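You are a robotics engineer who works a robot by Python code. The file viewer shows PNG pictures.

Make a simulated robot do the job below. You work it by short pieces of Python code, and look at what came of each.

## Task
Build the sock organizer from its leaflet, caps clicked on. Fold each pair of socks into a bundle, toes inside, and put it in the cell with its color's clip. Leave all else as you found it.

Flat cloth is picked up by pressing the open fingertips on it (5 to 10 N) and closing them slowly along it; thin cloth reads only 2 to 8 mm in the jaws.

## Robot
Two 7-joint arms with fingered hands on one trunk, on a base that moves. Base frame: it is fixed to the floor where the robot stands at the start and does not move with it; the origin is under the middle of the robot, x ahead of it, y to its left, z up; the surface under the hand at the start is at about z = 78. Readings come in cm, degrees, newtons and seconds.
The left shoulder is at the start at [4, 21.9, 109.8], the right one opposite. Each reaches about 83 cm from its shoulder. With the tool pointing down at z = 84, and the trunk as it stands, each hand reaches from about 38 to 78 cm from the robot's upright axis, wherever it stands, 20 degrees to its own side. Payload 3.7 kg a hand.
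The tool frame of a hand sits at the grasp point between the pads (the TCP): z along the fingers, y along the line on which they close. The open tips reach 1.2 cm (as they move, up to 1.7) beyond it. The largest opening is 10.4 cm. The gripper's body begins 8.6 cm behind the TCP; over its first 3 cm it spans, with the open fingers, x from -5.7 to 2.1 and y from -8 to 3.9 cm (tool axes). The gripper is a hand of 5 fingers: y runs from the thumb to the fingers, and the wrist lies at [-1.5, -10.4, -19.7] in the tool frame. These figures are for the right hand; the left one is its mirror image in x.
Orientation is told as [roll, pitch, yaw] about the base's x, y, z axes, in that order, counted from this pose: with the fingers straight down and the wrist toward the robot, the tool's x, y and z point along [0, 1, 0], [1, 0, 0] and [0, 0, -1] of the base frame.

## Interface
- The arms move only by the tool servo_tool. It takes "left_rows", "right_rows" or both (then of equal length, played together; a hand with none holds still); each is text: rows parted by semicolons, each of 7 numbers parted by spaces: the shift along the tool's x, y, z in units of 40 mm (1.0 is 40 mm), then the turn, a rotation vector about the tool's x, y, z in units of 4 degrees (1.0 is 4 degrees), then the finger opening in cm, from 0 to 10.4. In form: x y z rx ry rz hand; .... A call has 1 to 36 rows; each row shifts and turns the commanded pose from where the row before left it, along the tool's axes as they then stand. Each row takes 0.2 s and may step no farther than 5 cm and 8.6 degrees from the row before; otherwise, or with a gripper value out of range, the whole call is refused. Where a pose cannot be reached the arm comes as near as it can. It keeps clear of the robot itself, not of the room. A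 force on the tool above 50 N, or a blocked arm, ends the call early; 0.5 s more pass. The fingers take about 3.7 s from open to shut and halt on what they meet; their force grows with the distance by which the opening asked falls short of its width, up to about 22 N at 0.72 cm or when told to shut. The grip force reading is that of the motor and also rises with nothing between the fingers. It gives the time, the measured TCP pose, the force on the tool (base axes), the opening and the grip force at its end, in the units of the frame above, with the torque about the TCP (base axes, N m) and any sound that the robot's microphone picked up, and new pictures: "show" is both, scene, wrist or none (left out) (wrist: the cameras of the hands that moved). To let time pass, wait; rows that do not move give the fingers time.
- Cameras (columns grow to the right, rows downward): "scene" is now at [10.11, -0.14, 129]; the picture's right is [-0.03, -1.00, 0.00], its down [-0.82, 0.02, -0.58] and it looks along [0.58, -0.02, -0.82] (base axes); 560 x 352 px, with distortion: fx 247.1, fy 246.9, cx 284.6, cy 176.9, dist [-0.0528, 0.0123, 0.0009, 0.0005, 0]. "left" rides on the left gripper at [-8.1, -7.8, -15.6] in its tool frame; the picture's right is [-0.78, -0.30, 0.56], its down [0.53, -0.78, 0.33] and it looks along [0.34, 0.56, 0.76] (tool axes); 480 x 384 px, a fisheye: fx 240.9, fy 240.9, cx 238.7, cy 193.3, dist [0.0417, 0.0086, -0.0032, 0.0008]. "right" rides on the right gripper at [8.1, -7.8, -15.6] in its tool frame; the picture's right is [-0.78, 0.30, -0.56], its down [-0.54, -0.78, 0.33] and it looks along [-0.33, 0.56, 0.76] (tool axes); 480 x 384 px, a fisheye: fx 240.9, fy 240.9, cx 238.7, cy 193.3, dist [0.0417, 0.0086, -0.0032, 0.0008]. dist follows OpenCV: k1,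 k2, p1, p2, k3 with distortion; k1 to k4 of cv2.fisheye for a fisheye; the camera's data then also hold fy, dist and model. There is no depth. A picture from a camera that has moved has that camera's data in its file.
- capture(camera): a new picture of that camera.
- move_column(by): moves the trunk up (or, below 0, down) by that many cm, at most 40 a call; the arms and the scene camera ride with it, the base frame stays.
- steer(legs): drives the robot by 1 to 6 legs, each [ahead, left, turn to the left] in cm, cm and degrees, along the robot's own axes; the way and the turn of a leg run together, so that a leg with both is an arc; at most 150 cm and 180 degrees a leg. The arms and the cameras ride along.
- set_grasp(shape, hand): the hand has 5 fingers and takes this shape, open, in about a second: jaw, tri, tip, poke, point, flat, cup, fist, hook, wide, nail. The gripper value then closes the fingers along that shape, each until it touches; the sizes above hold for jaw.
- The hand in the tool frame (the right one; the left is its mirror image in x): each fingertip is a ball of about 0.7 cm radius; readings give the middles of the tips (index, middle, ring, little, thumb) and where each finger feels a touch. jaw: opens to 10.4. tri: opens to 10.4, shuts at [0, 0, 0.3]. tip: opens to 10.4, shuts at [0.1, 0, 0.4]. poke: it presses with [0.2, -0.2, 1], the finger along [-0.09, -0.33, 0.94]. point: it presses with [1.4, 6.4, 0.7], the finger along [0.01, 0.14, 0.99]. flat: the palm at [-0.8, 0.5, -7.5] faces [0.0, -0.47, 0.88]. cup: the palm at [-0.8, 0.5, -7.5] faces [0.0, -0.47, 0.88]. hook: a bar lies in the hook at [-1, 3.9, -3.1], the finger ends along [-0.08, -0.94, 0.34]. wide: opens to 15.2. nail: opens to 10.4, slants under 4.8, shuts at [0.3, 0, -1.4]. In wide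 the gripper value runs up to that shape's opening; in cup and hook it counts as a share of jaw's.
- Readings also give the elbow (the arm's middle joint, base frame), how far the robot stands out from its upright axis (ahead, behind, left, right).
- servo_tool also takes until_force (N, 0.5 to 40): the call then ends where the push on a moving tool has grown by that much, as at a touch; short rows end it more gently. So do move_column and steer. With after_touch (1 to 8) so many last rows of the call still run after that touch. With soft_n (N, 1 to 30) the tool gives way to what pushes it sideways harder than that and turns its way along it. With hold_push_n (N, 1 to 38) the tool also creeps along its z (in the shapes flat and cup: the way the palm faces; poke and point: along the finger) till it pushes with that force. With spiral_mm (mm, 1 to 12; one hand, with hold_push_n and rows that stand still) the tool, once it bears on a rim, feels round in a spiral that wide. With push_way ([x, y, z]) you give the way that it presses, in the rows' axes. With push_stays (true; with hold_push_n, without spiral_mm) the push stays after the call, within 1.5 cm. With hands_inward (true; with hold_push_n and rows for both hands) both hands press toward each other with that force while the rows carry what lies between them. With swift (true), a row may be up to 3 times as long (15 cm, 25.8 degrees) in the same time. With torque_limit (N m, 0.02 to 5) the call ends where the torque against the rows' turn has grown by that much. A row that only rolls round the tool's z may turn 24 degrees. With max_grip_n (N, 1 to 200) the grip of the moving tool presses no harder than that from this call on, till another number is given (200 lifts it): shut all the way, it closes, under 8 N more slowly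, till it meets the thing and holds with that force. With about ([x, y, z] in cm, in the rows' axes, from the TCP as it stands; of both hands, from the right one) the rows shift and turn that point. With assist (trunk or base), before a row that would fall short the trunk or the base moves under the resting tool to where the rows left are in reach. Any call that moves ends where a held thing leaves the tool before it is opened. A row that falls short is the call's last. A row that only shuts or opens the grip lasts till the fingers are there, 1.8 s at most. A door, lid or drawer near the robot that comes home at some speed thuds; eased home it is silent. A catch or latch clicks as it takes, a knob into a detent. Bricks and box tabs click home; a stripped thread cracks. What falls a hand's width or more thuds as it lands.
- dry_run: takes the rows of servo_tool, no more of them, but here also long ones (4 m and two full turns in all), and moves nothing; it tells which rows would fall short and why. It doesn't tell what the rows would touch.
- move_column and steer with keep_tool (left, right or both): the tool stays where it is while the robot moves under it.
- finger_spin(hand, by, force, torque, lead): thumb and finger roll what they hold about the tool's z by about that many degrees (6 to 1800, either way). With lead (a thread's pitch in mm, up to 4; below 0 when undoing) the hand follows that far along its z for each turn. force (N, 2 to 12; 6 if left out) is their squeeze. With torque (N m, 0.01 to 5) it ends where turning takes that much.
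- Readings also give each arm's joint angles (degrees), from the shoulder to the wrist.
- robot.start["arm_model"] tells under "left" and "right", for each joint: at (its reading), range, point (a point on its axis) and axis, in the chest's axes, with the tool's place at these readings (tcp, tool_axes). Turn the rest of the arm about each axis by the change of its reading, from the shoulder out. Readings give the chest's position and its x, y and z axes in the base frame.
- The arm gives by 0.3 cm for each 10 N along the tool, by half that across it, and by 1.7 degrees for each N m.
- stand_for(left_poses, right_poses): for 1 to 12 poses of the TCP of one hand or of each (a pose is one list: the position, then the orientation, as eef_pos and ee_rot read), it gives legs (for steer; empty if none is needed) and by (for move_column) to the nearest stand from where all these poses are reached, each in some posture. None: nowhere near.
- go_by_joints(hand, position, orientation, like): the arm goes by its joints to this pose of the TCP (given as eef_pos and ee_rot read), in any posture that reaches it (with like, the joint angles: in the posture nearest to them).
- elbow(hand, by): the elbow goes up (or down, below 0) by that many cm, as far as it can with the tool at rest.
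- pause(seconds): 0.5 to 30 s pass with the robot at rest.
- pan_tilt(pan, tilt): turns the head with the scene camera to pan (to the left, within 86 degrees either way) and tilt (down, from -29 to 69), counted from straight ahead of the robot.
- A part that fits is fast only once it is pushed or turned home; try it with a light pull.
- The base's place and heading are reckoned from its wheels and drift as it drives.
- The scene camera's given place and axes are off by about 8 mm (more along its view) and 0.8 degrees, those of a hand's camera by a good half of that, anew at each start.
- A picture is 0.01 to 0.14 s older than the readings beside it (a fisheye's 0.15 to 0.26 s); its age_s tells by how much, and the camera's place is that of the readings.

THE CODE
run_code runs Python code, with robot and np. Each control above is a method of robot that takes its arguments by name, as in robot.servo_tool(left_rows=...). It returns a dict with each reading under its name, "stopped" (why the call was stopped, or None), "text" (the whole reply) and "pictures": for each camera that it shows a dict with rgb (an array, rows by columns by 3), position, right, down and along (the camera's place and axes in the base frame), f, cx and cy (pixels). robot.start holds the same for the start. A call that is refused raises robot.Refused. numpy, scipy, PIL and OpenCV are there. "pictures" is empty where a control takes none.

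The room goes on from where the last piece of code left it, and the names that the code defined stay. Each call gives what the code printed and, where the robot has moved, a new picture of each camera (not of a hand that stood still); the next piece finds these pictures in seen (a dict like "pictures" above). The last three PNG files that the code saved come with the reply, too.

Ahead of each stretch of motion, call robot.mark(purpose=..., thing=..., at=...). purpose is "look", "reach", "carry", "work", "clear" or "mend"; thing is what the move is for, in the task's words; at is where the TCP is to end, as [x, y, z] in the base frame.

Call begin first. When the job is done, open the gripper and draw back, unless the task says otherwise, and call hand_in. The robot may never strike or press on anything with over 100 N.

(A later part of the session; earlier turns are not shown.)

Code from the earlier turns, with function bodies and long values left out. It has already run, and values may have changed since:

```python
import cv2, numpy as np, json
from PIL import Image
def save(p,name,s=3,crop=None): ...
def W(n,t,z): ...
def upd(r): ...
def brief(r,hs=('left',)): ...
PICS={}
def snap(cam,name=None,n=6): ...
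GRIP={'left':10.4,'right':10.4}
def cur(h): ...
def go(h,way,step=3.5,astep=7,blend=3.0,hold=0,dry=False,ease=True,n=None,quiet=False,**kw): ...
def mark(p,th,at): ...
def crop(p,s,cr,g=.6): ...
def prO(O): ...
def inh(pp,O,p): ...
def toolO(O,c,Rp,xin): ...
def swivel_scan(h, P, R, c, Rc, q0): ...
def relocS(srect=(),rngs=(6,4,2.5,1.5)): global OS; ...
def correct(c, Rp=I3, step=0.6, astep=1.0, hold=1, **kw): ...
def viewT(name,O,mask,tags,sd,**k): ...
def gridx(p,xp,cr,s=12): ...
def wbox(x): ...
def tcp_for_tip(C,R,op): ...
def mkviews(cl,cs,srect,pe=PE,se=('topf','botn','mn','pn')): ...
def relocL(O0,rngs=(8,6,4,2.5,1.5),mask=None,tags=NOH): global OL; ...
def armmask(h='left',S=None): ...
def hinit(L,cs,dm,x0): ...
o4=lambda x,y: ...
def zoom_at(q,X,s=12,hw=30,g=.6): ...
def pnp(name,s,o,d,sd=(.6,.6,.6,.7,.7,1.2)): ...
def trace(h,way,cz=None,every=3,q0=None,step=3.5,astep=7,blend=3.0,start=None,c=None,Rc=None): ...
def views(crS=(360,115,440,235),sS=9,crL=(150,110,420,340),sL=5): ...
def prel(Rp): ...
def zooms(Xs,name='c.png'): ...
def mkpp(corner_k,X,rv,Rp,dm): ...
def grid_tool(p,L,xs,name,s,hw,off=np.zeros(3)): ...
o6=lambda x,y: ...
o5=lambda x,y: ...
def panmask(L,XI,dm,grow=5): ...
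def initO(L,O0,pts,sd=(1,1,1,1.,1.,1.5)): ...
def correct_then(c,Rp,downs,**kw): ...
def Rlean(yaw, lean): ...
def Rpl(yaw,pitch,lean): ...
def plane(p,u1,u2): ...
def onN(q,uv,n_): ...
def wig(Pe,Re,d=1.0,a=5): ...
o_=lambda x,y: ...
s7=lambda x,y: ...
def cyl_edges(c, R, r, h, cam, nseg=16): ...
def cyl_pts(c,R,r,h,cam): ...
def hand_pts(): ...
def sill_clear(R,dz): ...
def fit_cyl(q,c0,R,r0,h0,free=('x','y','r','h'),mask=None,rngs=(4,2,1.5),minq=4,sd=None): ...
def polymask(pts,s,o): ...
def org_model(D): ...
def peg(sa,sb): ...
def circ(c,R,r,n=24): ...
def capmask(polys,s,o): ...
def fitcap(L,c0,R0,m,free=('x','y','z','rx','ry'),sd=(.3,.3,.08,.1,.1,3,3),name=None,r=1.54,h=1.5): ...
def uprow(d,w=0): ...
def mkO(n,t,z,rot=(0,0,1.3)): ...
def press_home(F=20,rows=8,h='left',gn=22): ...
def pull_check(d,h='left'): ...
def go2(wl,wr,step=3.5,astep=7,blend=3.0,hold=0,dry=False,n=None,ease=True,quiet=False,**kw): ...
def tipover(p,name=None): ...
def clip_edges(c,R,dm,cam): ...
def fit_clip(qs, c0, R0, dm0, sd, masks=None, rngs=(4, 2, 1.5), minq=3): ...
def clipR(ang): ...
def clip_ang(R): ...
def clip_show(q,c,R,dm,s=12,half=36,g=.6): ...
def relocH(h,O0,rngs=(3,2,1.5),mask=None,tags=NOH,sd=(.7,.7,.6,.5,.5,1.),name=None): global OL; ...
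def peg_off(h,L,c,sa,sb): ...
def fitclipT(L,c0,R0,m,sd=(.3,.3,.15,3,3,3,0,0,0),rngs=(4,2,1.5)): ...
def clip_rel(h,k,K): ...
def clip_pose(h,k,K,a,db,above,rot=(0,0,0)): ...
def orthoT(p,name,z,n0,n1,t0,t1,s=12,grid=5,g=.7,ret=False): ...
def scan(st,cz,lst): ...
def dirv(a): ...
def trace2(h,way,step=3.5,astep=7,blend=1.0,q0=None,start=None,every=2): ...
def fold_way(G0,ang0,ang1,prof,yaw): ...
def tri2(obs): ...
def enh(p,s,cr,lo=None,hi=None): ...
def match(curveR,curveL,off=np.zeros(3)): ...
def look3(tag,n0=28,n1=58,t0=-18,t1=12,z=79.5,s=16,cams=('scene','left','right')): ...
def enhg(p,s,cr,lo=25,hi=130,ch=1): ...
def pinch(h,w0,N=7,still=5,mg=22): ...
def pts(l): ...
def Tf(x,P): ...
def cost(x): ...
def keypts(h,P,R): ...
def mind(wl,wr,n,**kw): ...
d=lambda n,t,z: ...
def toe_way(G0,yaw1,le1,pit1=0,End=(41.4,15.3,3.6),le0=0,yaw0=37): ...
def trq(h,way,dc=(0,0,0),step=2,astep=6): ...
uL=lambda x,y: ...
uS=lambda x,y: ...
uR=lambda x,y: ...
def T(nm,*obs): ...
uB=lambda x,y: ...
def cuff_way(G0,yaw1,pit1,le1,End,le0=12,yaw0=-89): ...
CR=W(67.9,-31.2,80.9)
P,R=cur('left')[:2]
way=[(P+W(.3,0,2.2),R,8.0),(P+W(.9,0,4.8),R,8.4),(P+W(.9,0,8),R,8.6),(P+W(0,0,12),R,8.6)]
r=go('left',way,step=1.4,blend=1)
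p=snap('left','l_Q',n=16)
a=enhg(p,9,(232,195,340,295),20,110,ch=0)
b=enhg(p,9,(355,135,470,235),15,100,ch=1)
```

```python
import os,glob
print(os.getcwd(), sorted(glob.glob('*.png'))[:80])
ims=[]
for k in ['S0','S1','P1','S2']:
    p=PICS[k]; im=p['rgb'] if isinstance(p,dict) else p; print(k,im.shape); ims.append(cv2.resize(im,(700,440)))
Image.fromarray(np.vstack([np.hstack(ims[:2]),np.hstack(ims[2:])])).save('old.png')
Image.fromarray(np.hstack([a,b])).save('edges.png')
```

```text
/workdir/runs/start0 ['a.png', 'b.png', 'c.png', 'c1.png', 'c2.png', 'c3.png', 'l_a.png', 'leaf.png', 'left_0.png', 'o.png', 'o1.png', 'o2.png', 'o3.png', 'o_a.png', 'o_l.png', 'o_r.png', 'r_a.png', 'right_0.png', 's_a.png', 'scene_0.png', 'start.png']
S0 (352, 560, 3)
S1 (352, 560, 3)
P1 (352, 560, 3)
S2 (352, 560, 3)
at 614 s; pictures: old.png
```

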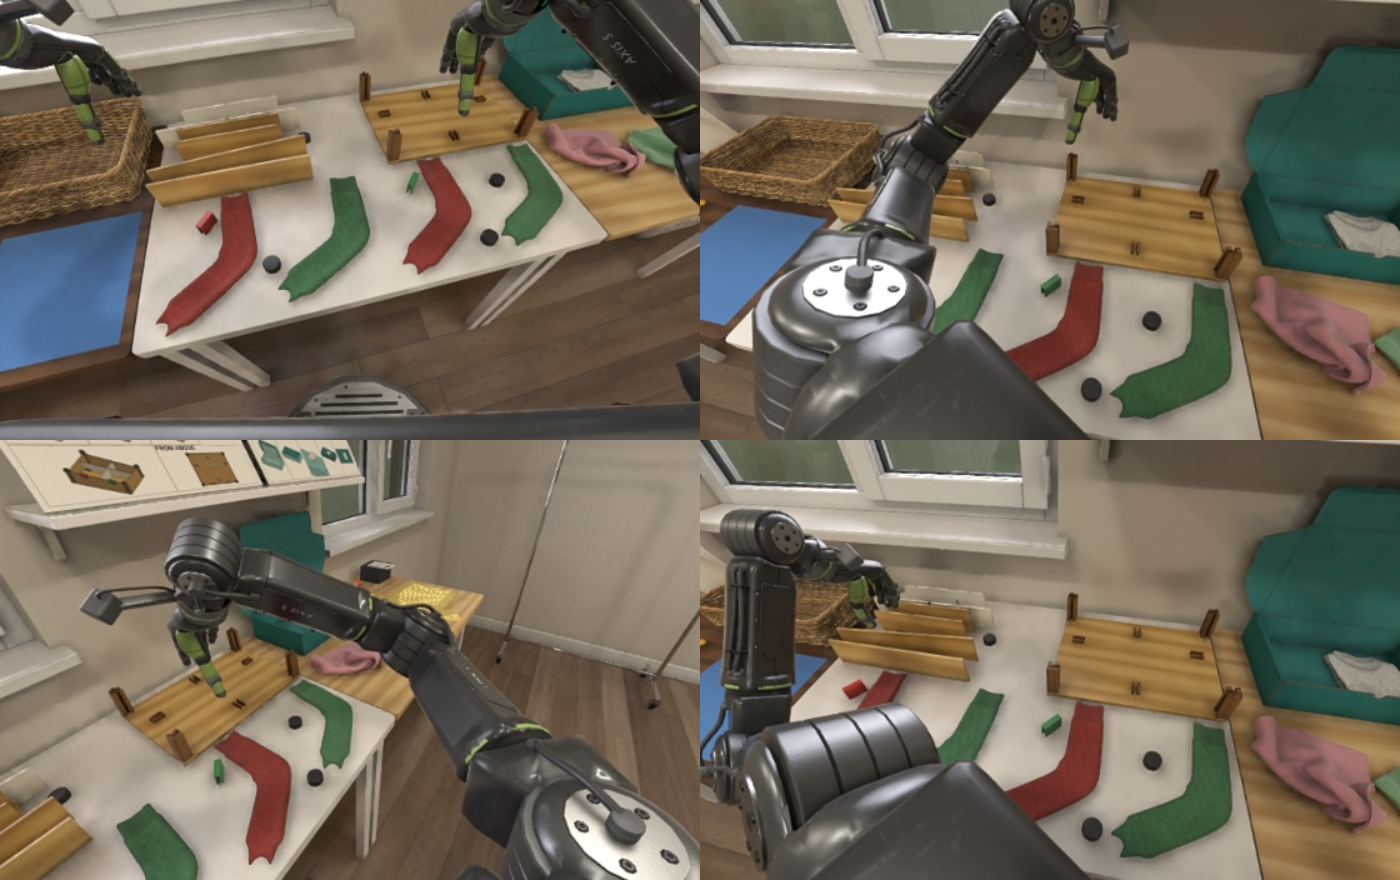

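View /workdir/runs/start0/leaf.png

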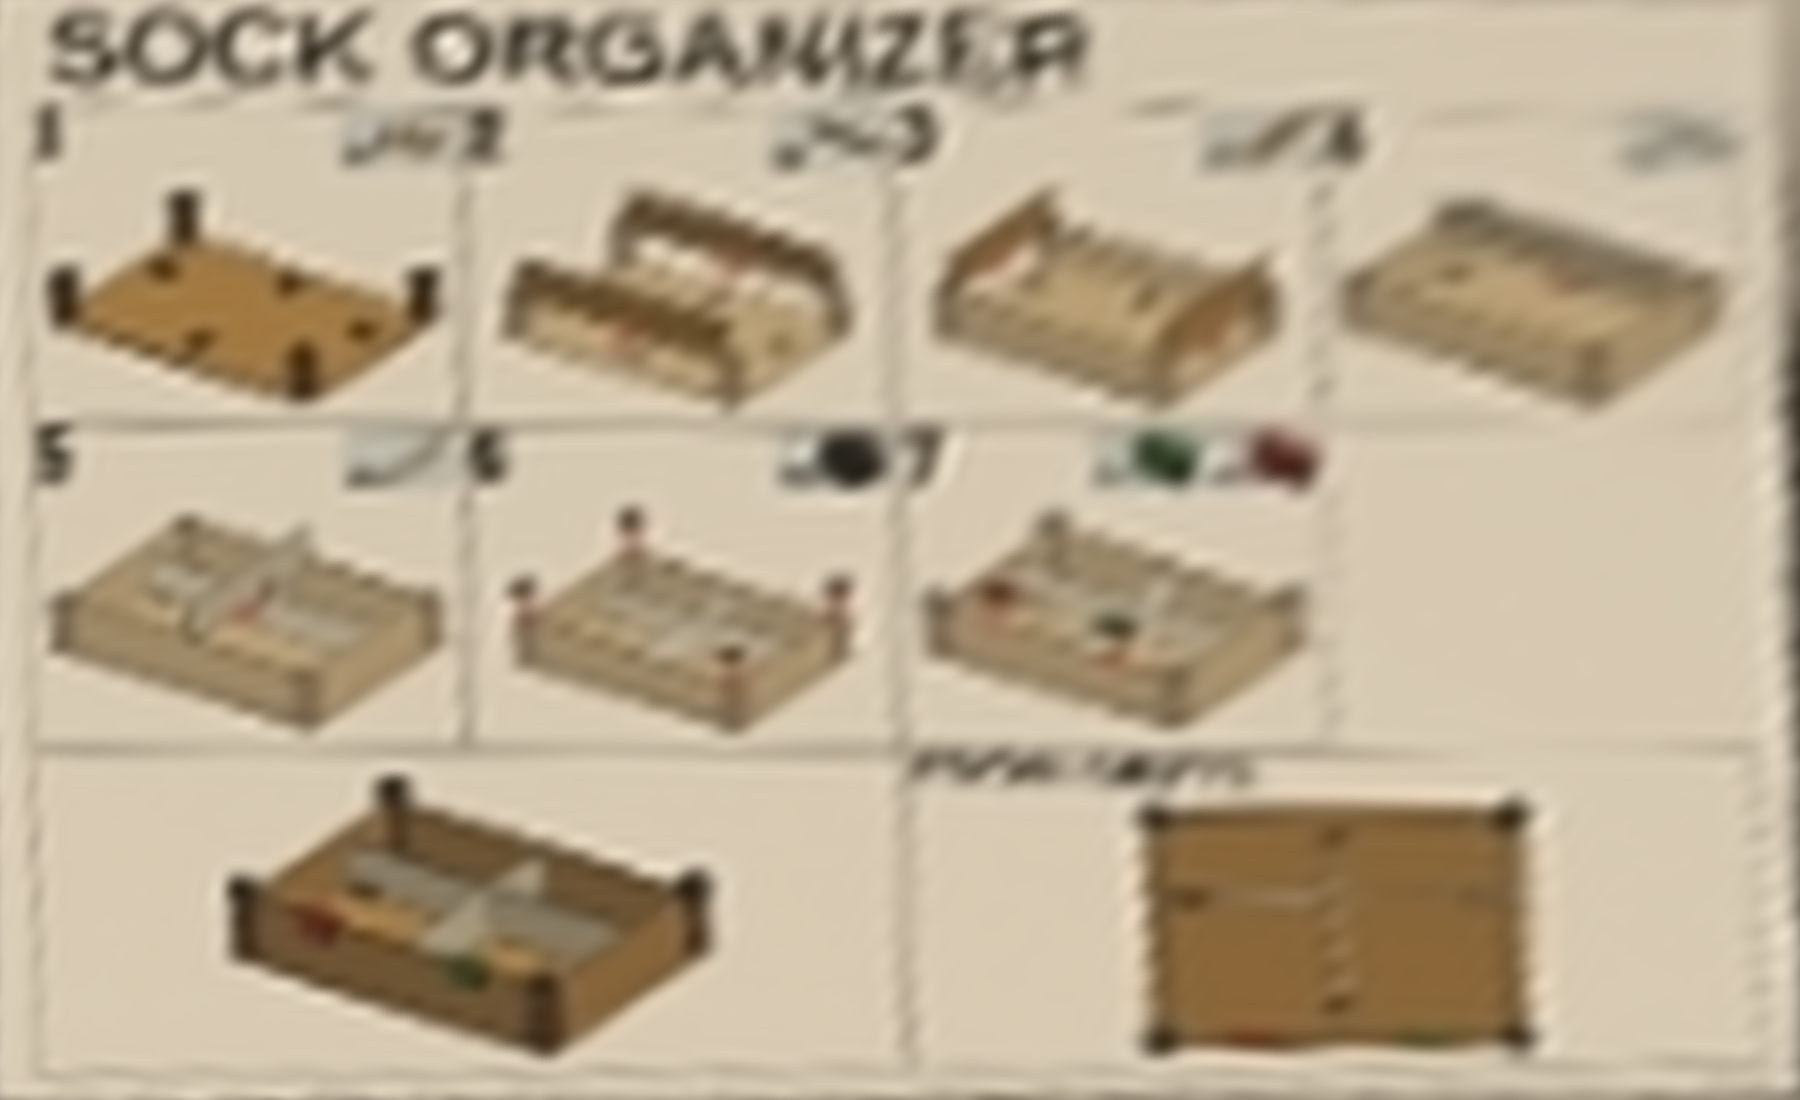

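```python
p=PICS['l_Q']
a=enhg(p,9,(232,195,340,295),20,110,ch=0); b=enhg(p,9,(355,135,470,235),15,100,ch=1)
print(a.shape,b.shape)
Image.fromarray(a).save('e1.png'); Image.fromarray(b).save('e2.png')
```

```text
(900, 972) (900, 1035)
at 614 s; pictures: e1.png, e2.png
```

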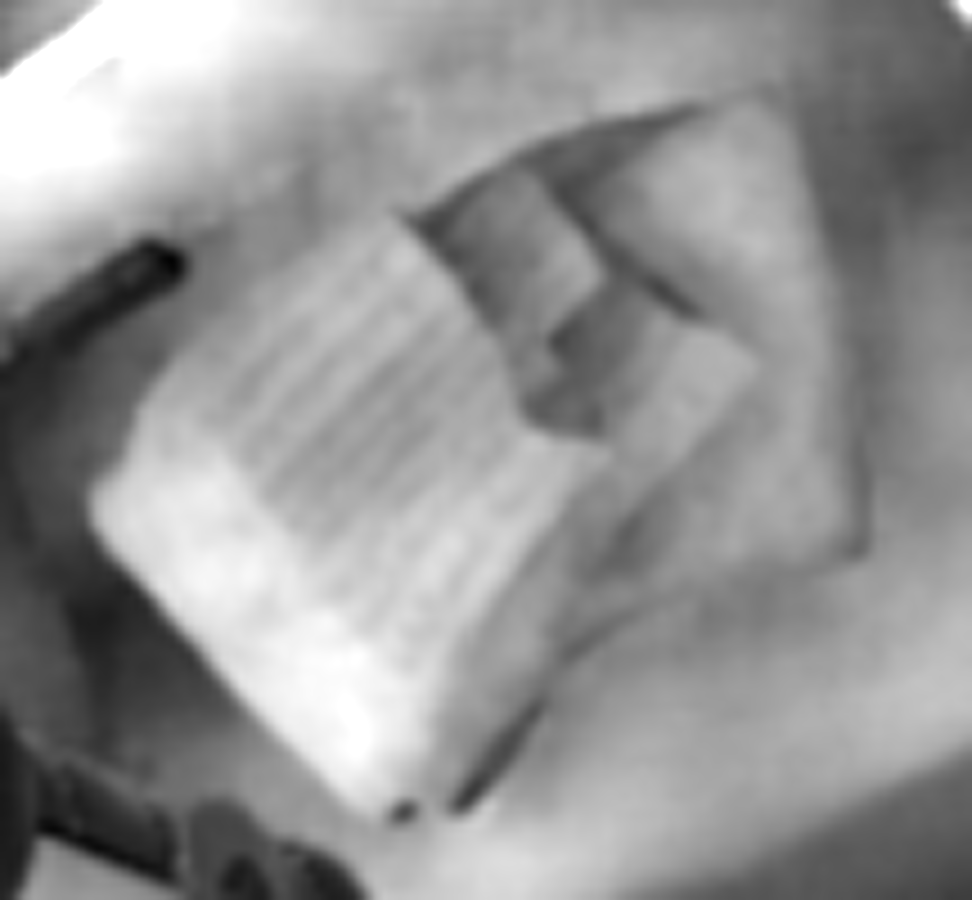

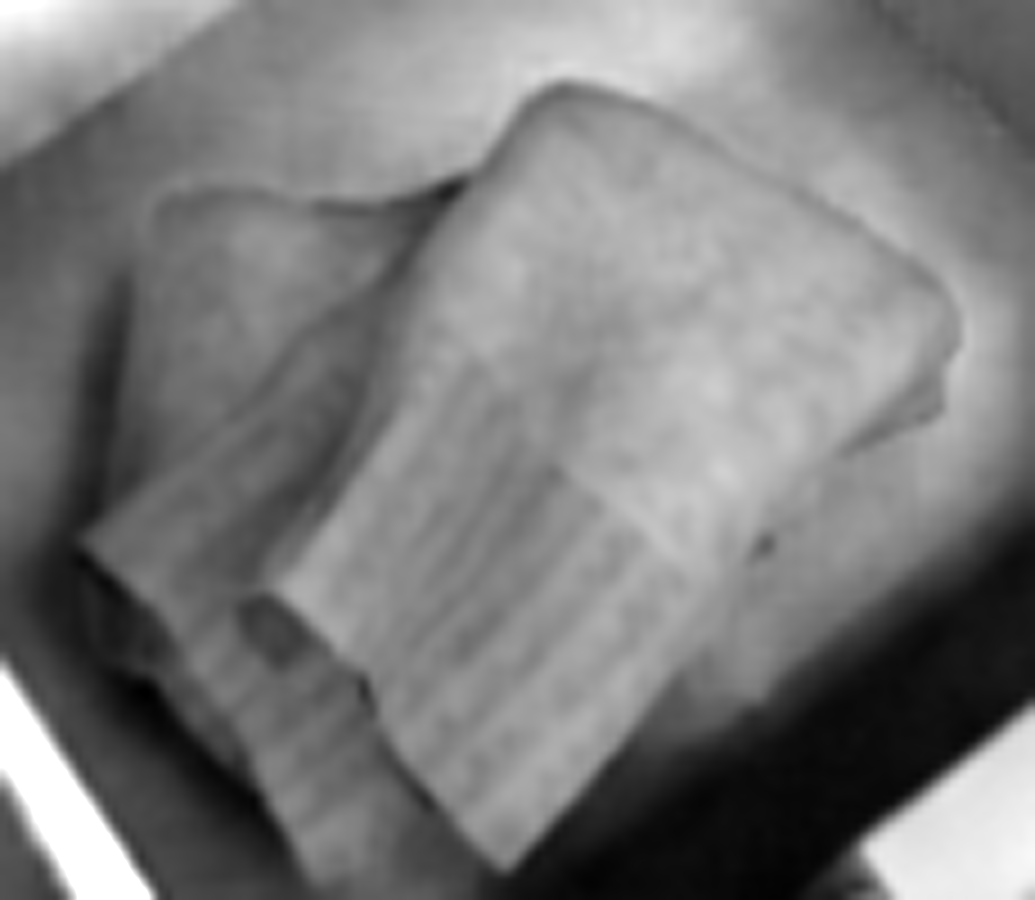

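```python
wl=[(W(60,-26,95),Rpl(-8,0,0),9),(W(45,-12,95),Rpl(-25,0,0),9)]
wr=[(W(44,-54,95),Rpl(10,0,0),9)]
mark('clear','hands away from the organizer',wl[-1][0])
go2(wl,wr,dry=True)
r=go2(wl,wr)
p=snap('scene','s_Z',n=10); save(p,'final.png',2)
Image.fromarray(crop(p,7,(230,60,395,175),.6)).save('c3.png')
```

```text
11 every row is in reach
left fingertips at the last pose, as now bent (base frame): [[51.2, -3.8, 94.6], [51.5, -2.2, 94.6], [52.0, -0.5, 95.0], [52.1, 0.9, 96.5], [41.4, -1.0, 94.7]]
right fingertips at the last pose, as now bent (base frame): [[58.7, -41.6, 94.6], [54.4, -44.2, 99.7], [54.8, -45.9, 100.5], [55.0, -47.0, 101.2], [50.0, -45.1, 94.7]]
t 616.7 stopped None base [5.51, -31.89, 12.0] chest z 110.22
left pos [46.41, -2.12, 95.05] nt [ 44.89 -11.96  95.05] rot [0.0, -0.1, -12.6] F [-0.2, -0.6, -0.5] M [0.1, -0.05, 0.06] w 8.96 gf 0.0 q [57.9, 54.8, -40.4, 120.7, 66.1, -85.6, 28.1] elb [16.6, 18.5, 101.3]
right pos [54.45, -43.35, 95.05] nt [ 43.97 -53.95  95.05] rot [-0.1, -0.1, 22.5] F [0.2, 0.4, 0.0] M [-0.08, 0.04, 0.01] w 9.04 gf 0.0 q [82.2, 62.3, -71.1, 125.1, -115.2, 78.7, -128.0] elb [35.7, -75.8, 108.69]
  | left joints allow a turn about the tool's z of: [190.0, -140.0]
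  | right joints allow a turn about the tool's z of: [320.0, -30.0]
at 617 s; pictures: scene, right, left, final.png, c3.png
```

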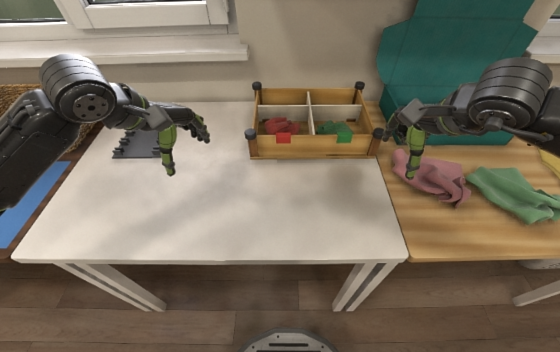

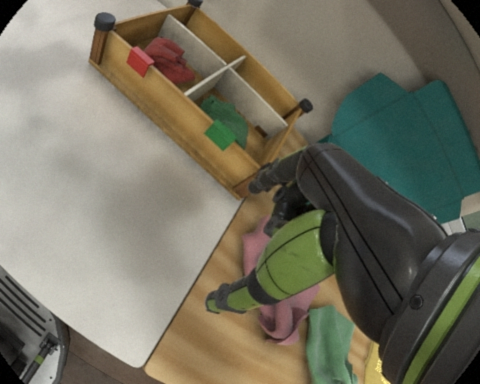

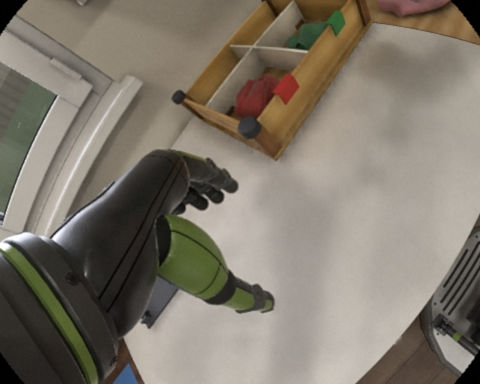

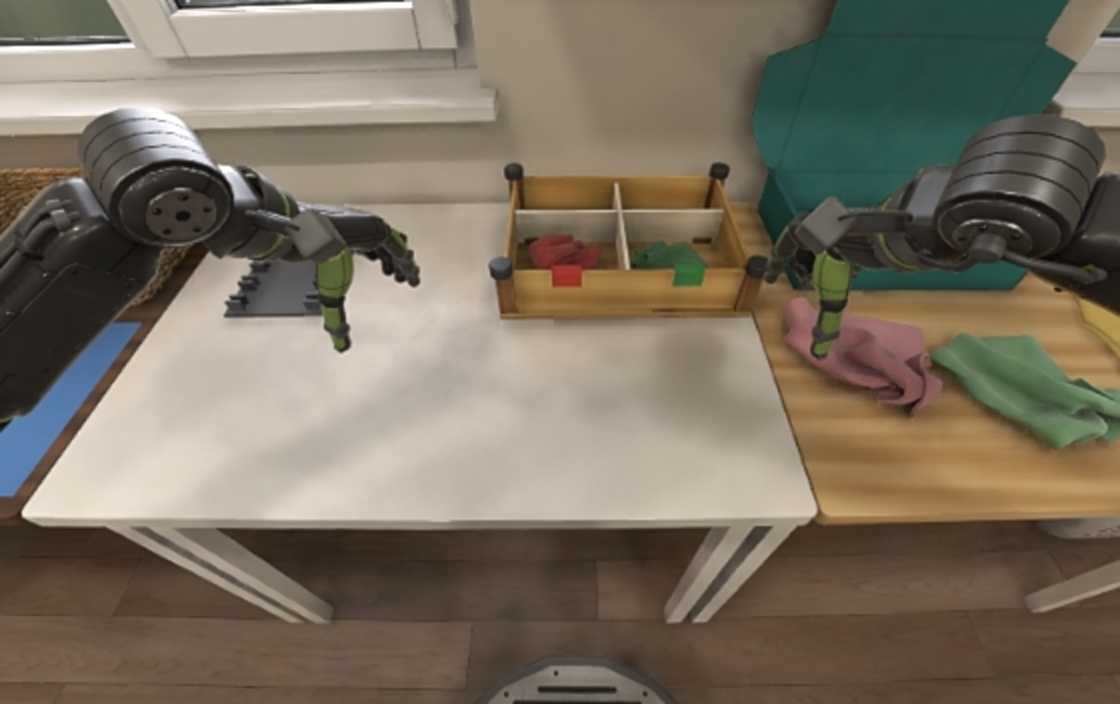

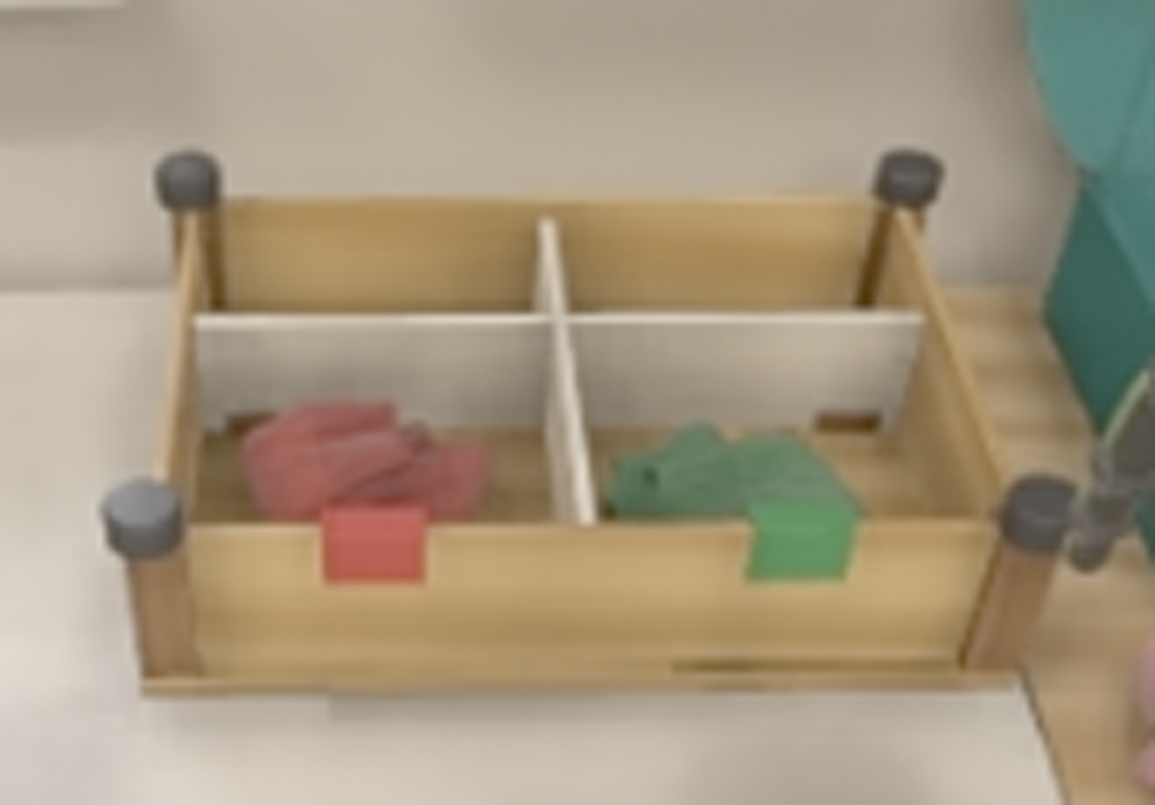

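```python
p0=snap('right','r_Z',n=8)
r=upd(robot.pause(seconds=6))
p1=snap('right','r_Z2',n=8)
Image.fromarray(np.hstack([crop(p0,5,(125,20,265,160),.6),crop(p1,5,(125,20,265,160),.6)])).save('c1.png')
print(np.abs(p0['avg']-p1['avg'])[20:160,125:265].mean(), np.abs(p0['avg']-p1['avg'])[20:160,125:265].max())
```

```text
3.2907727 86.42857
at 623 s; pictures: scene, c1.png
```

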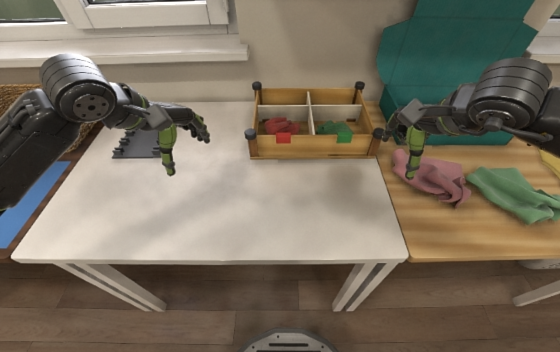

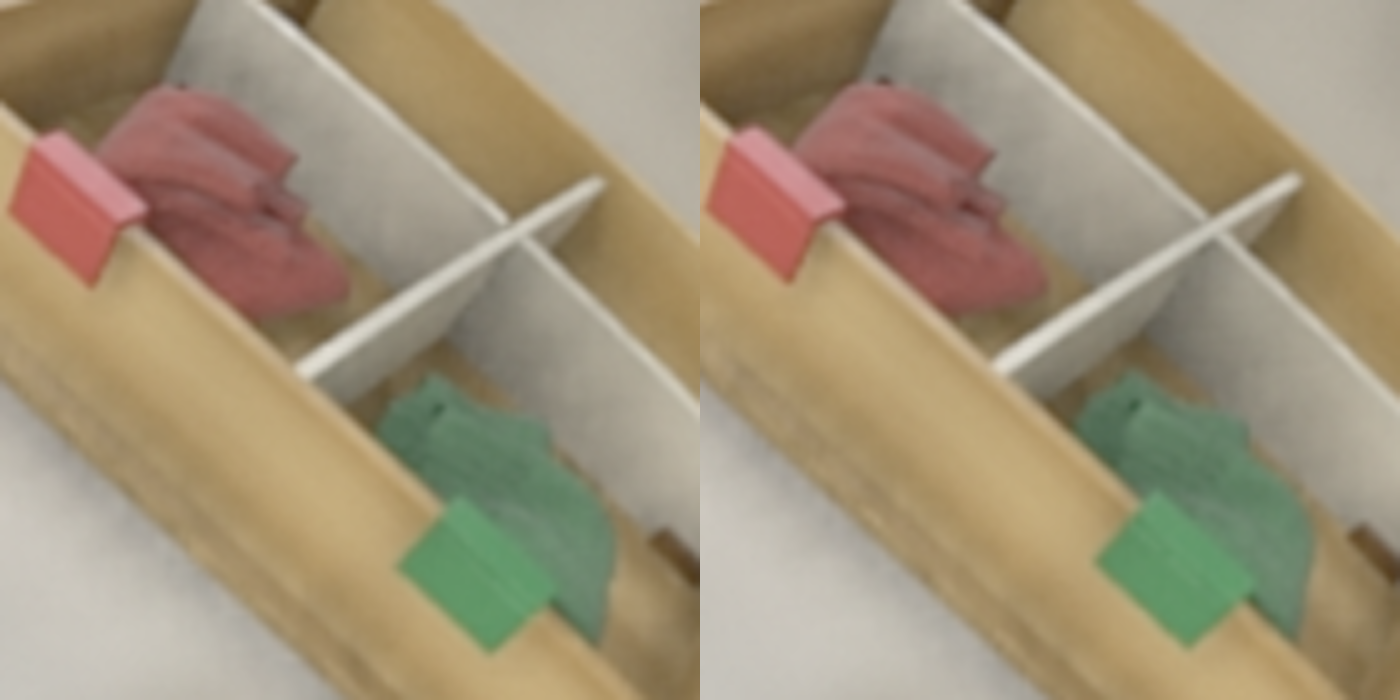

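Request:
hand_in()

```text
Handed in.
```

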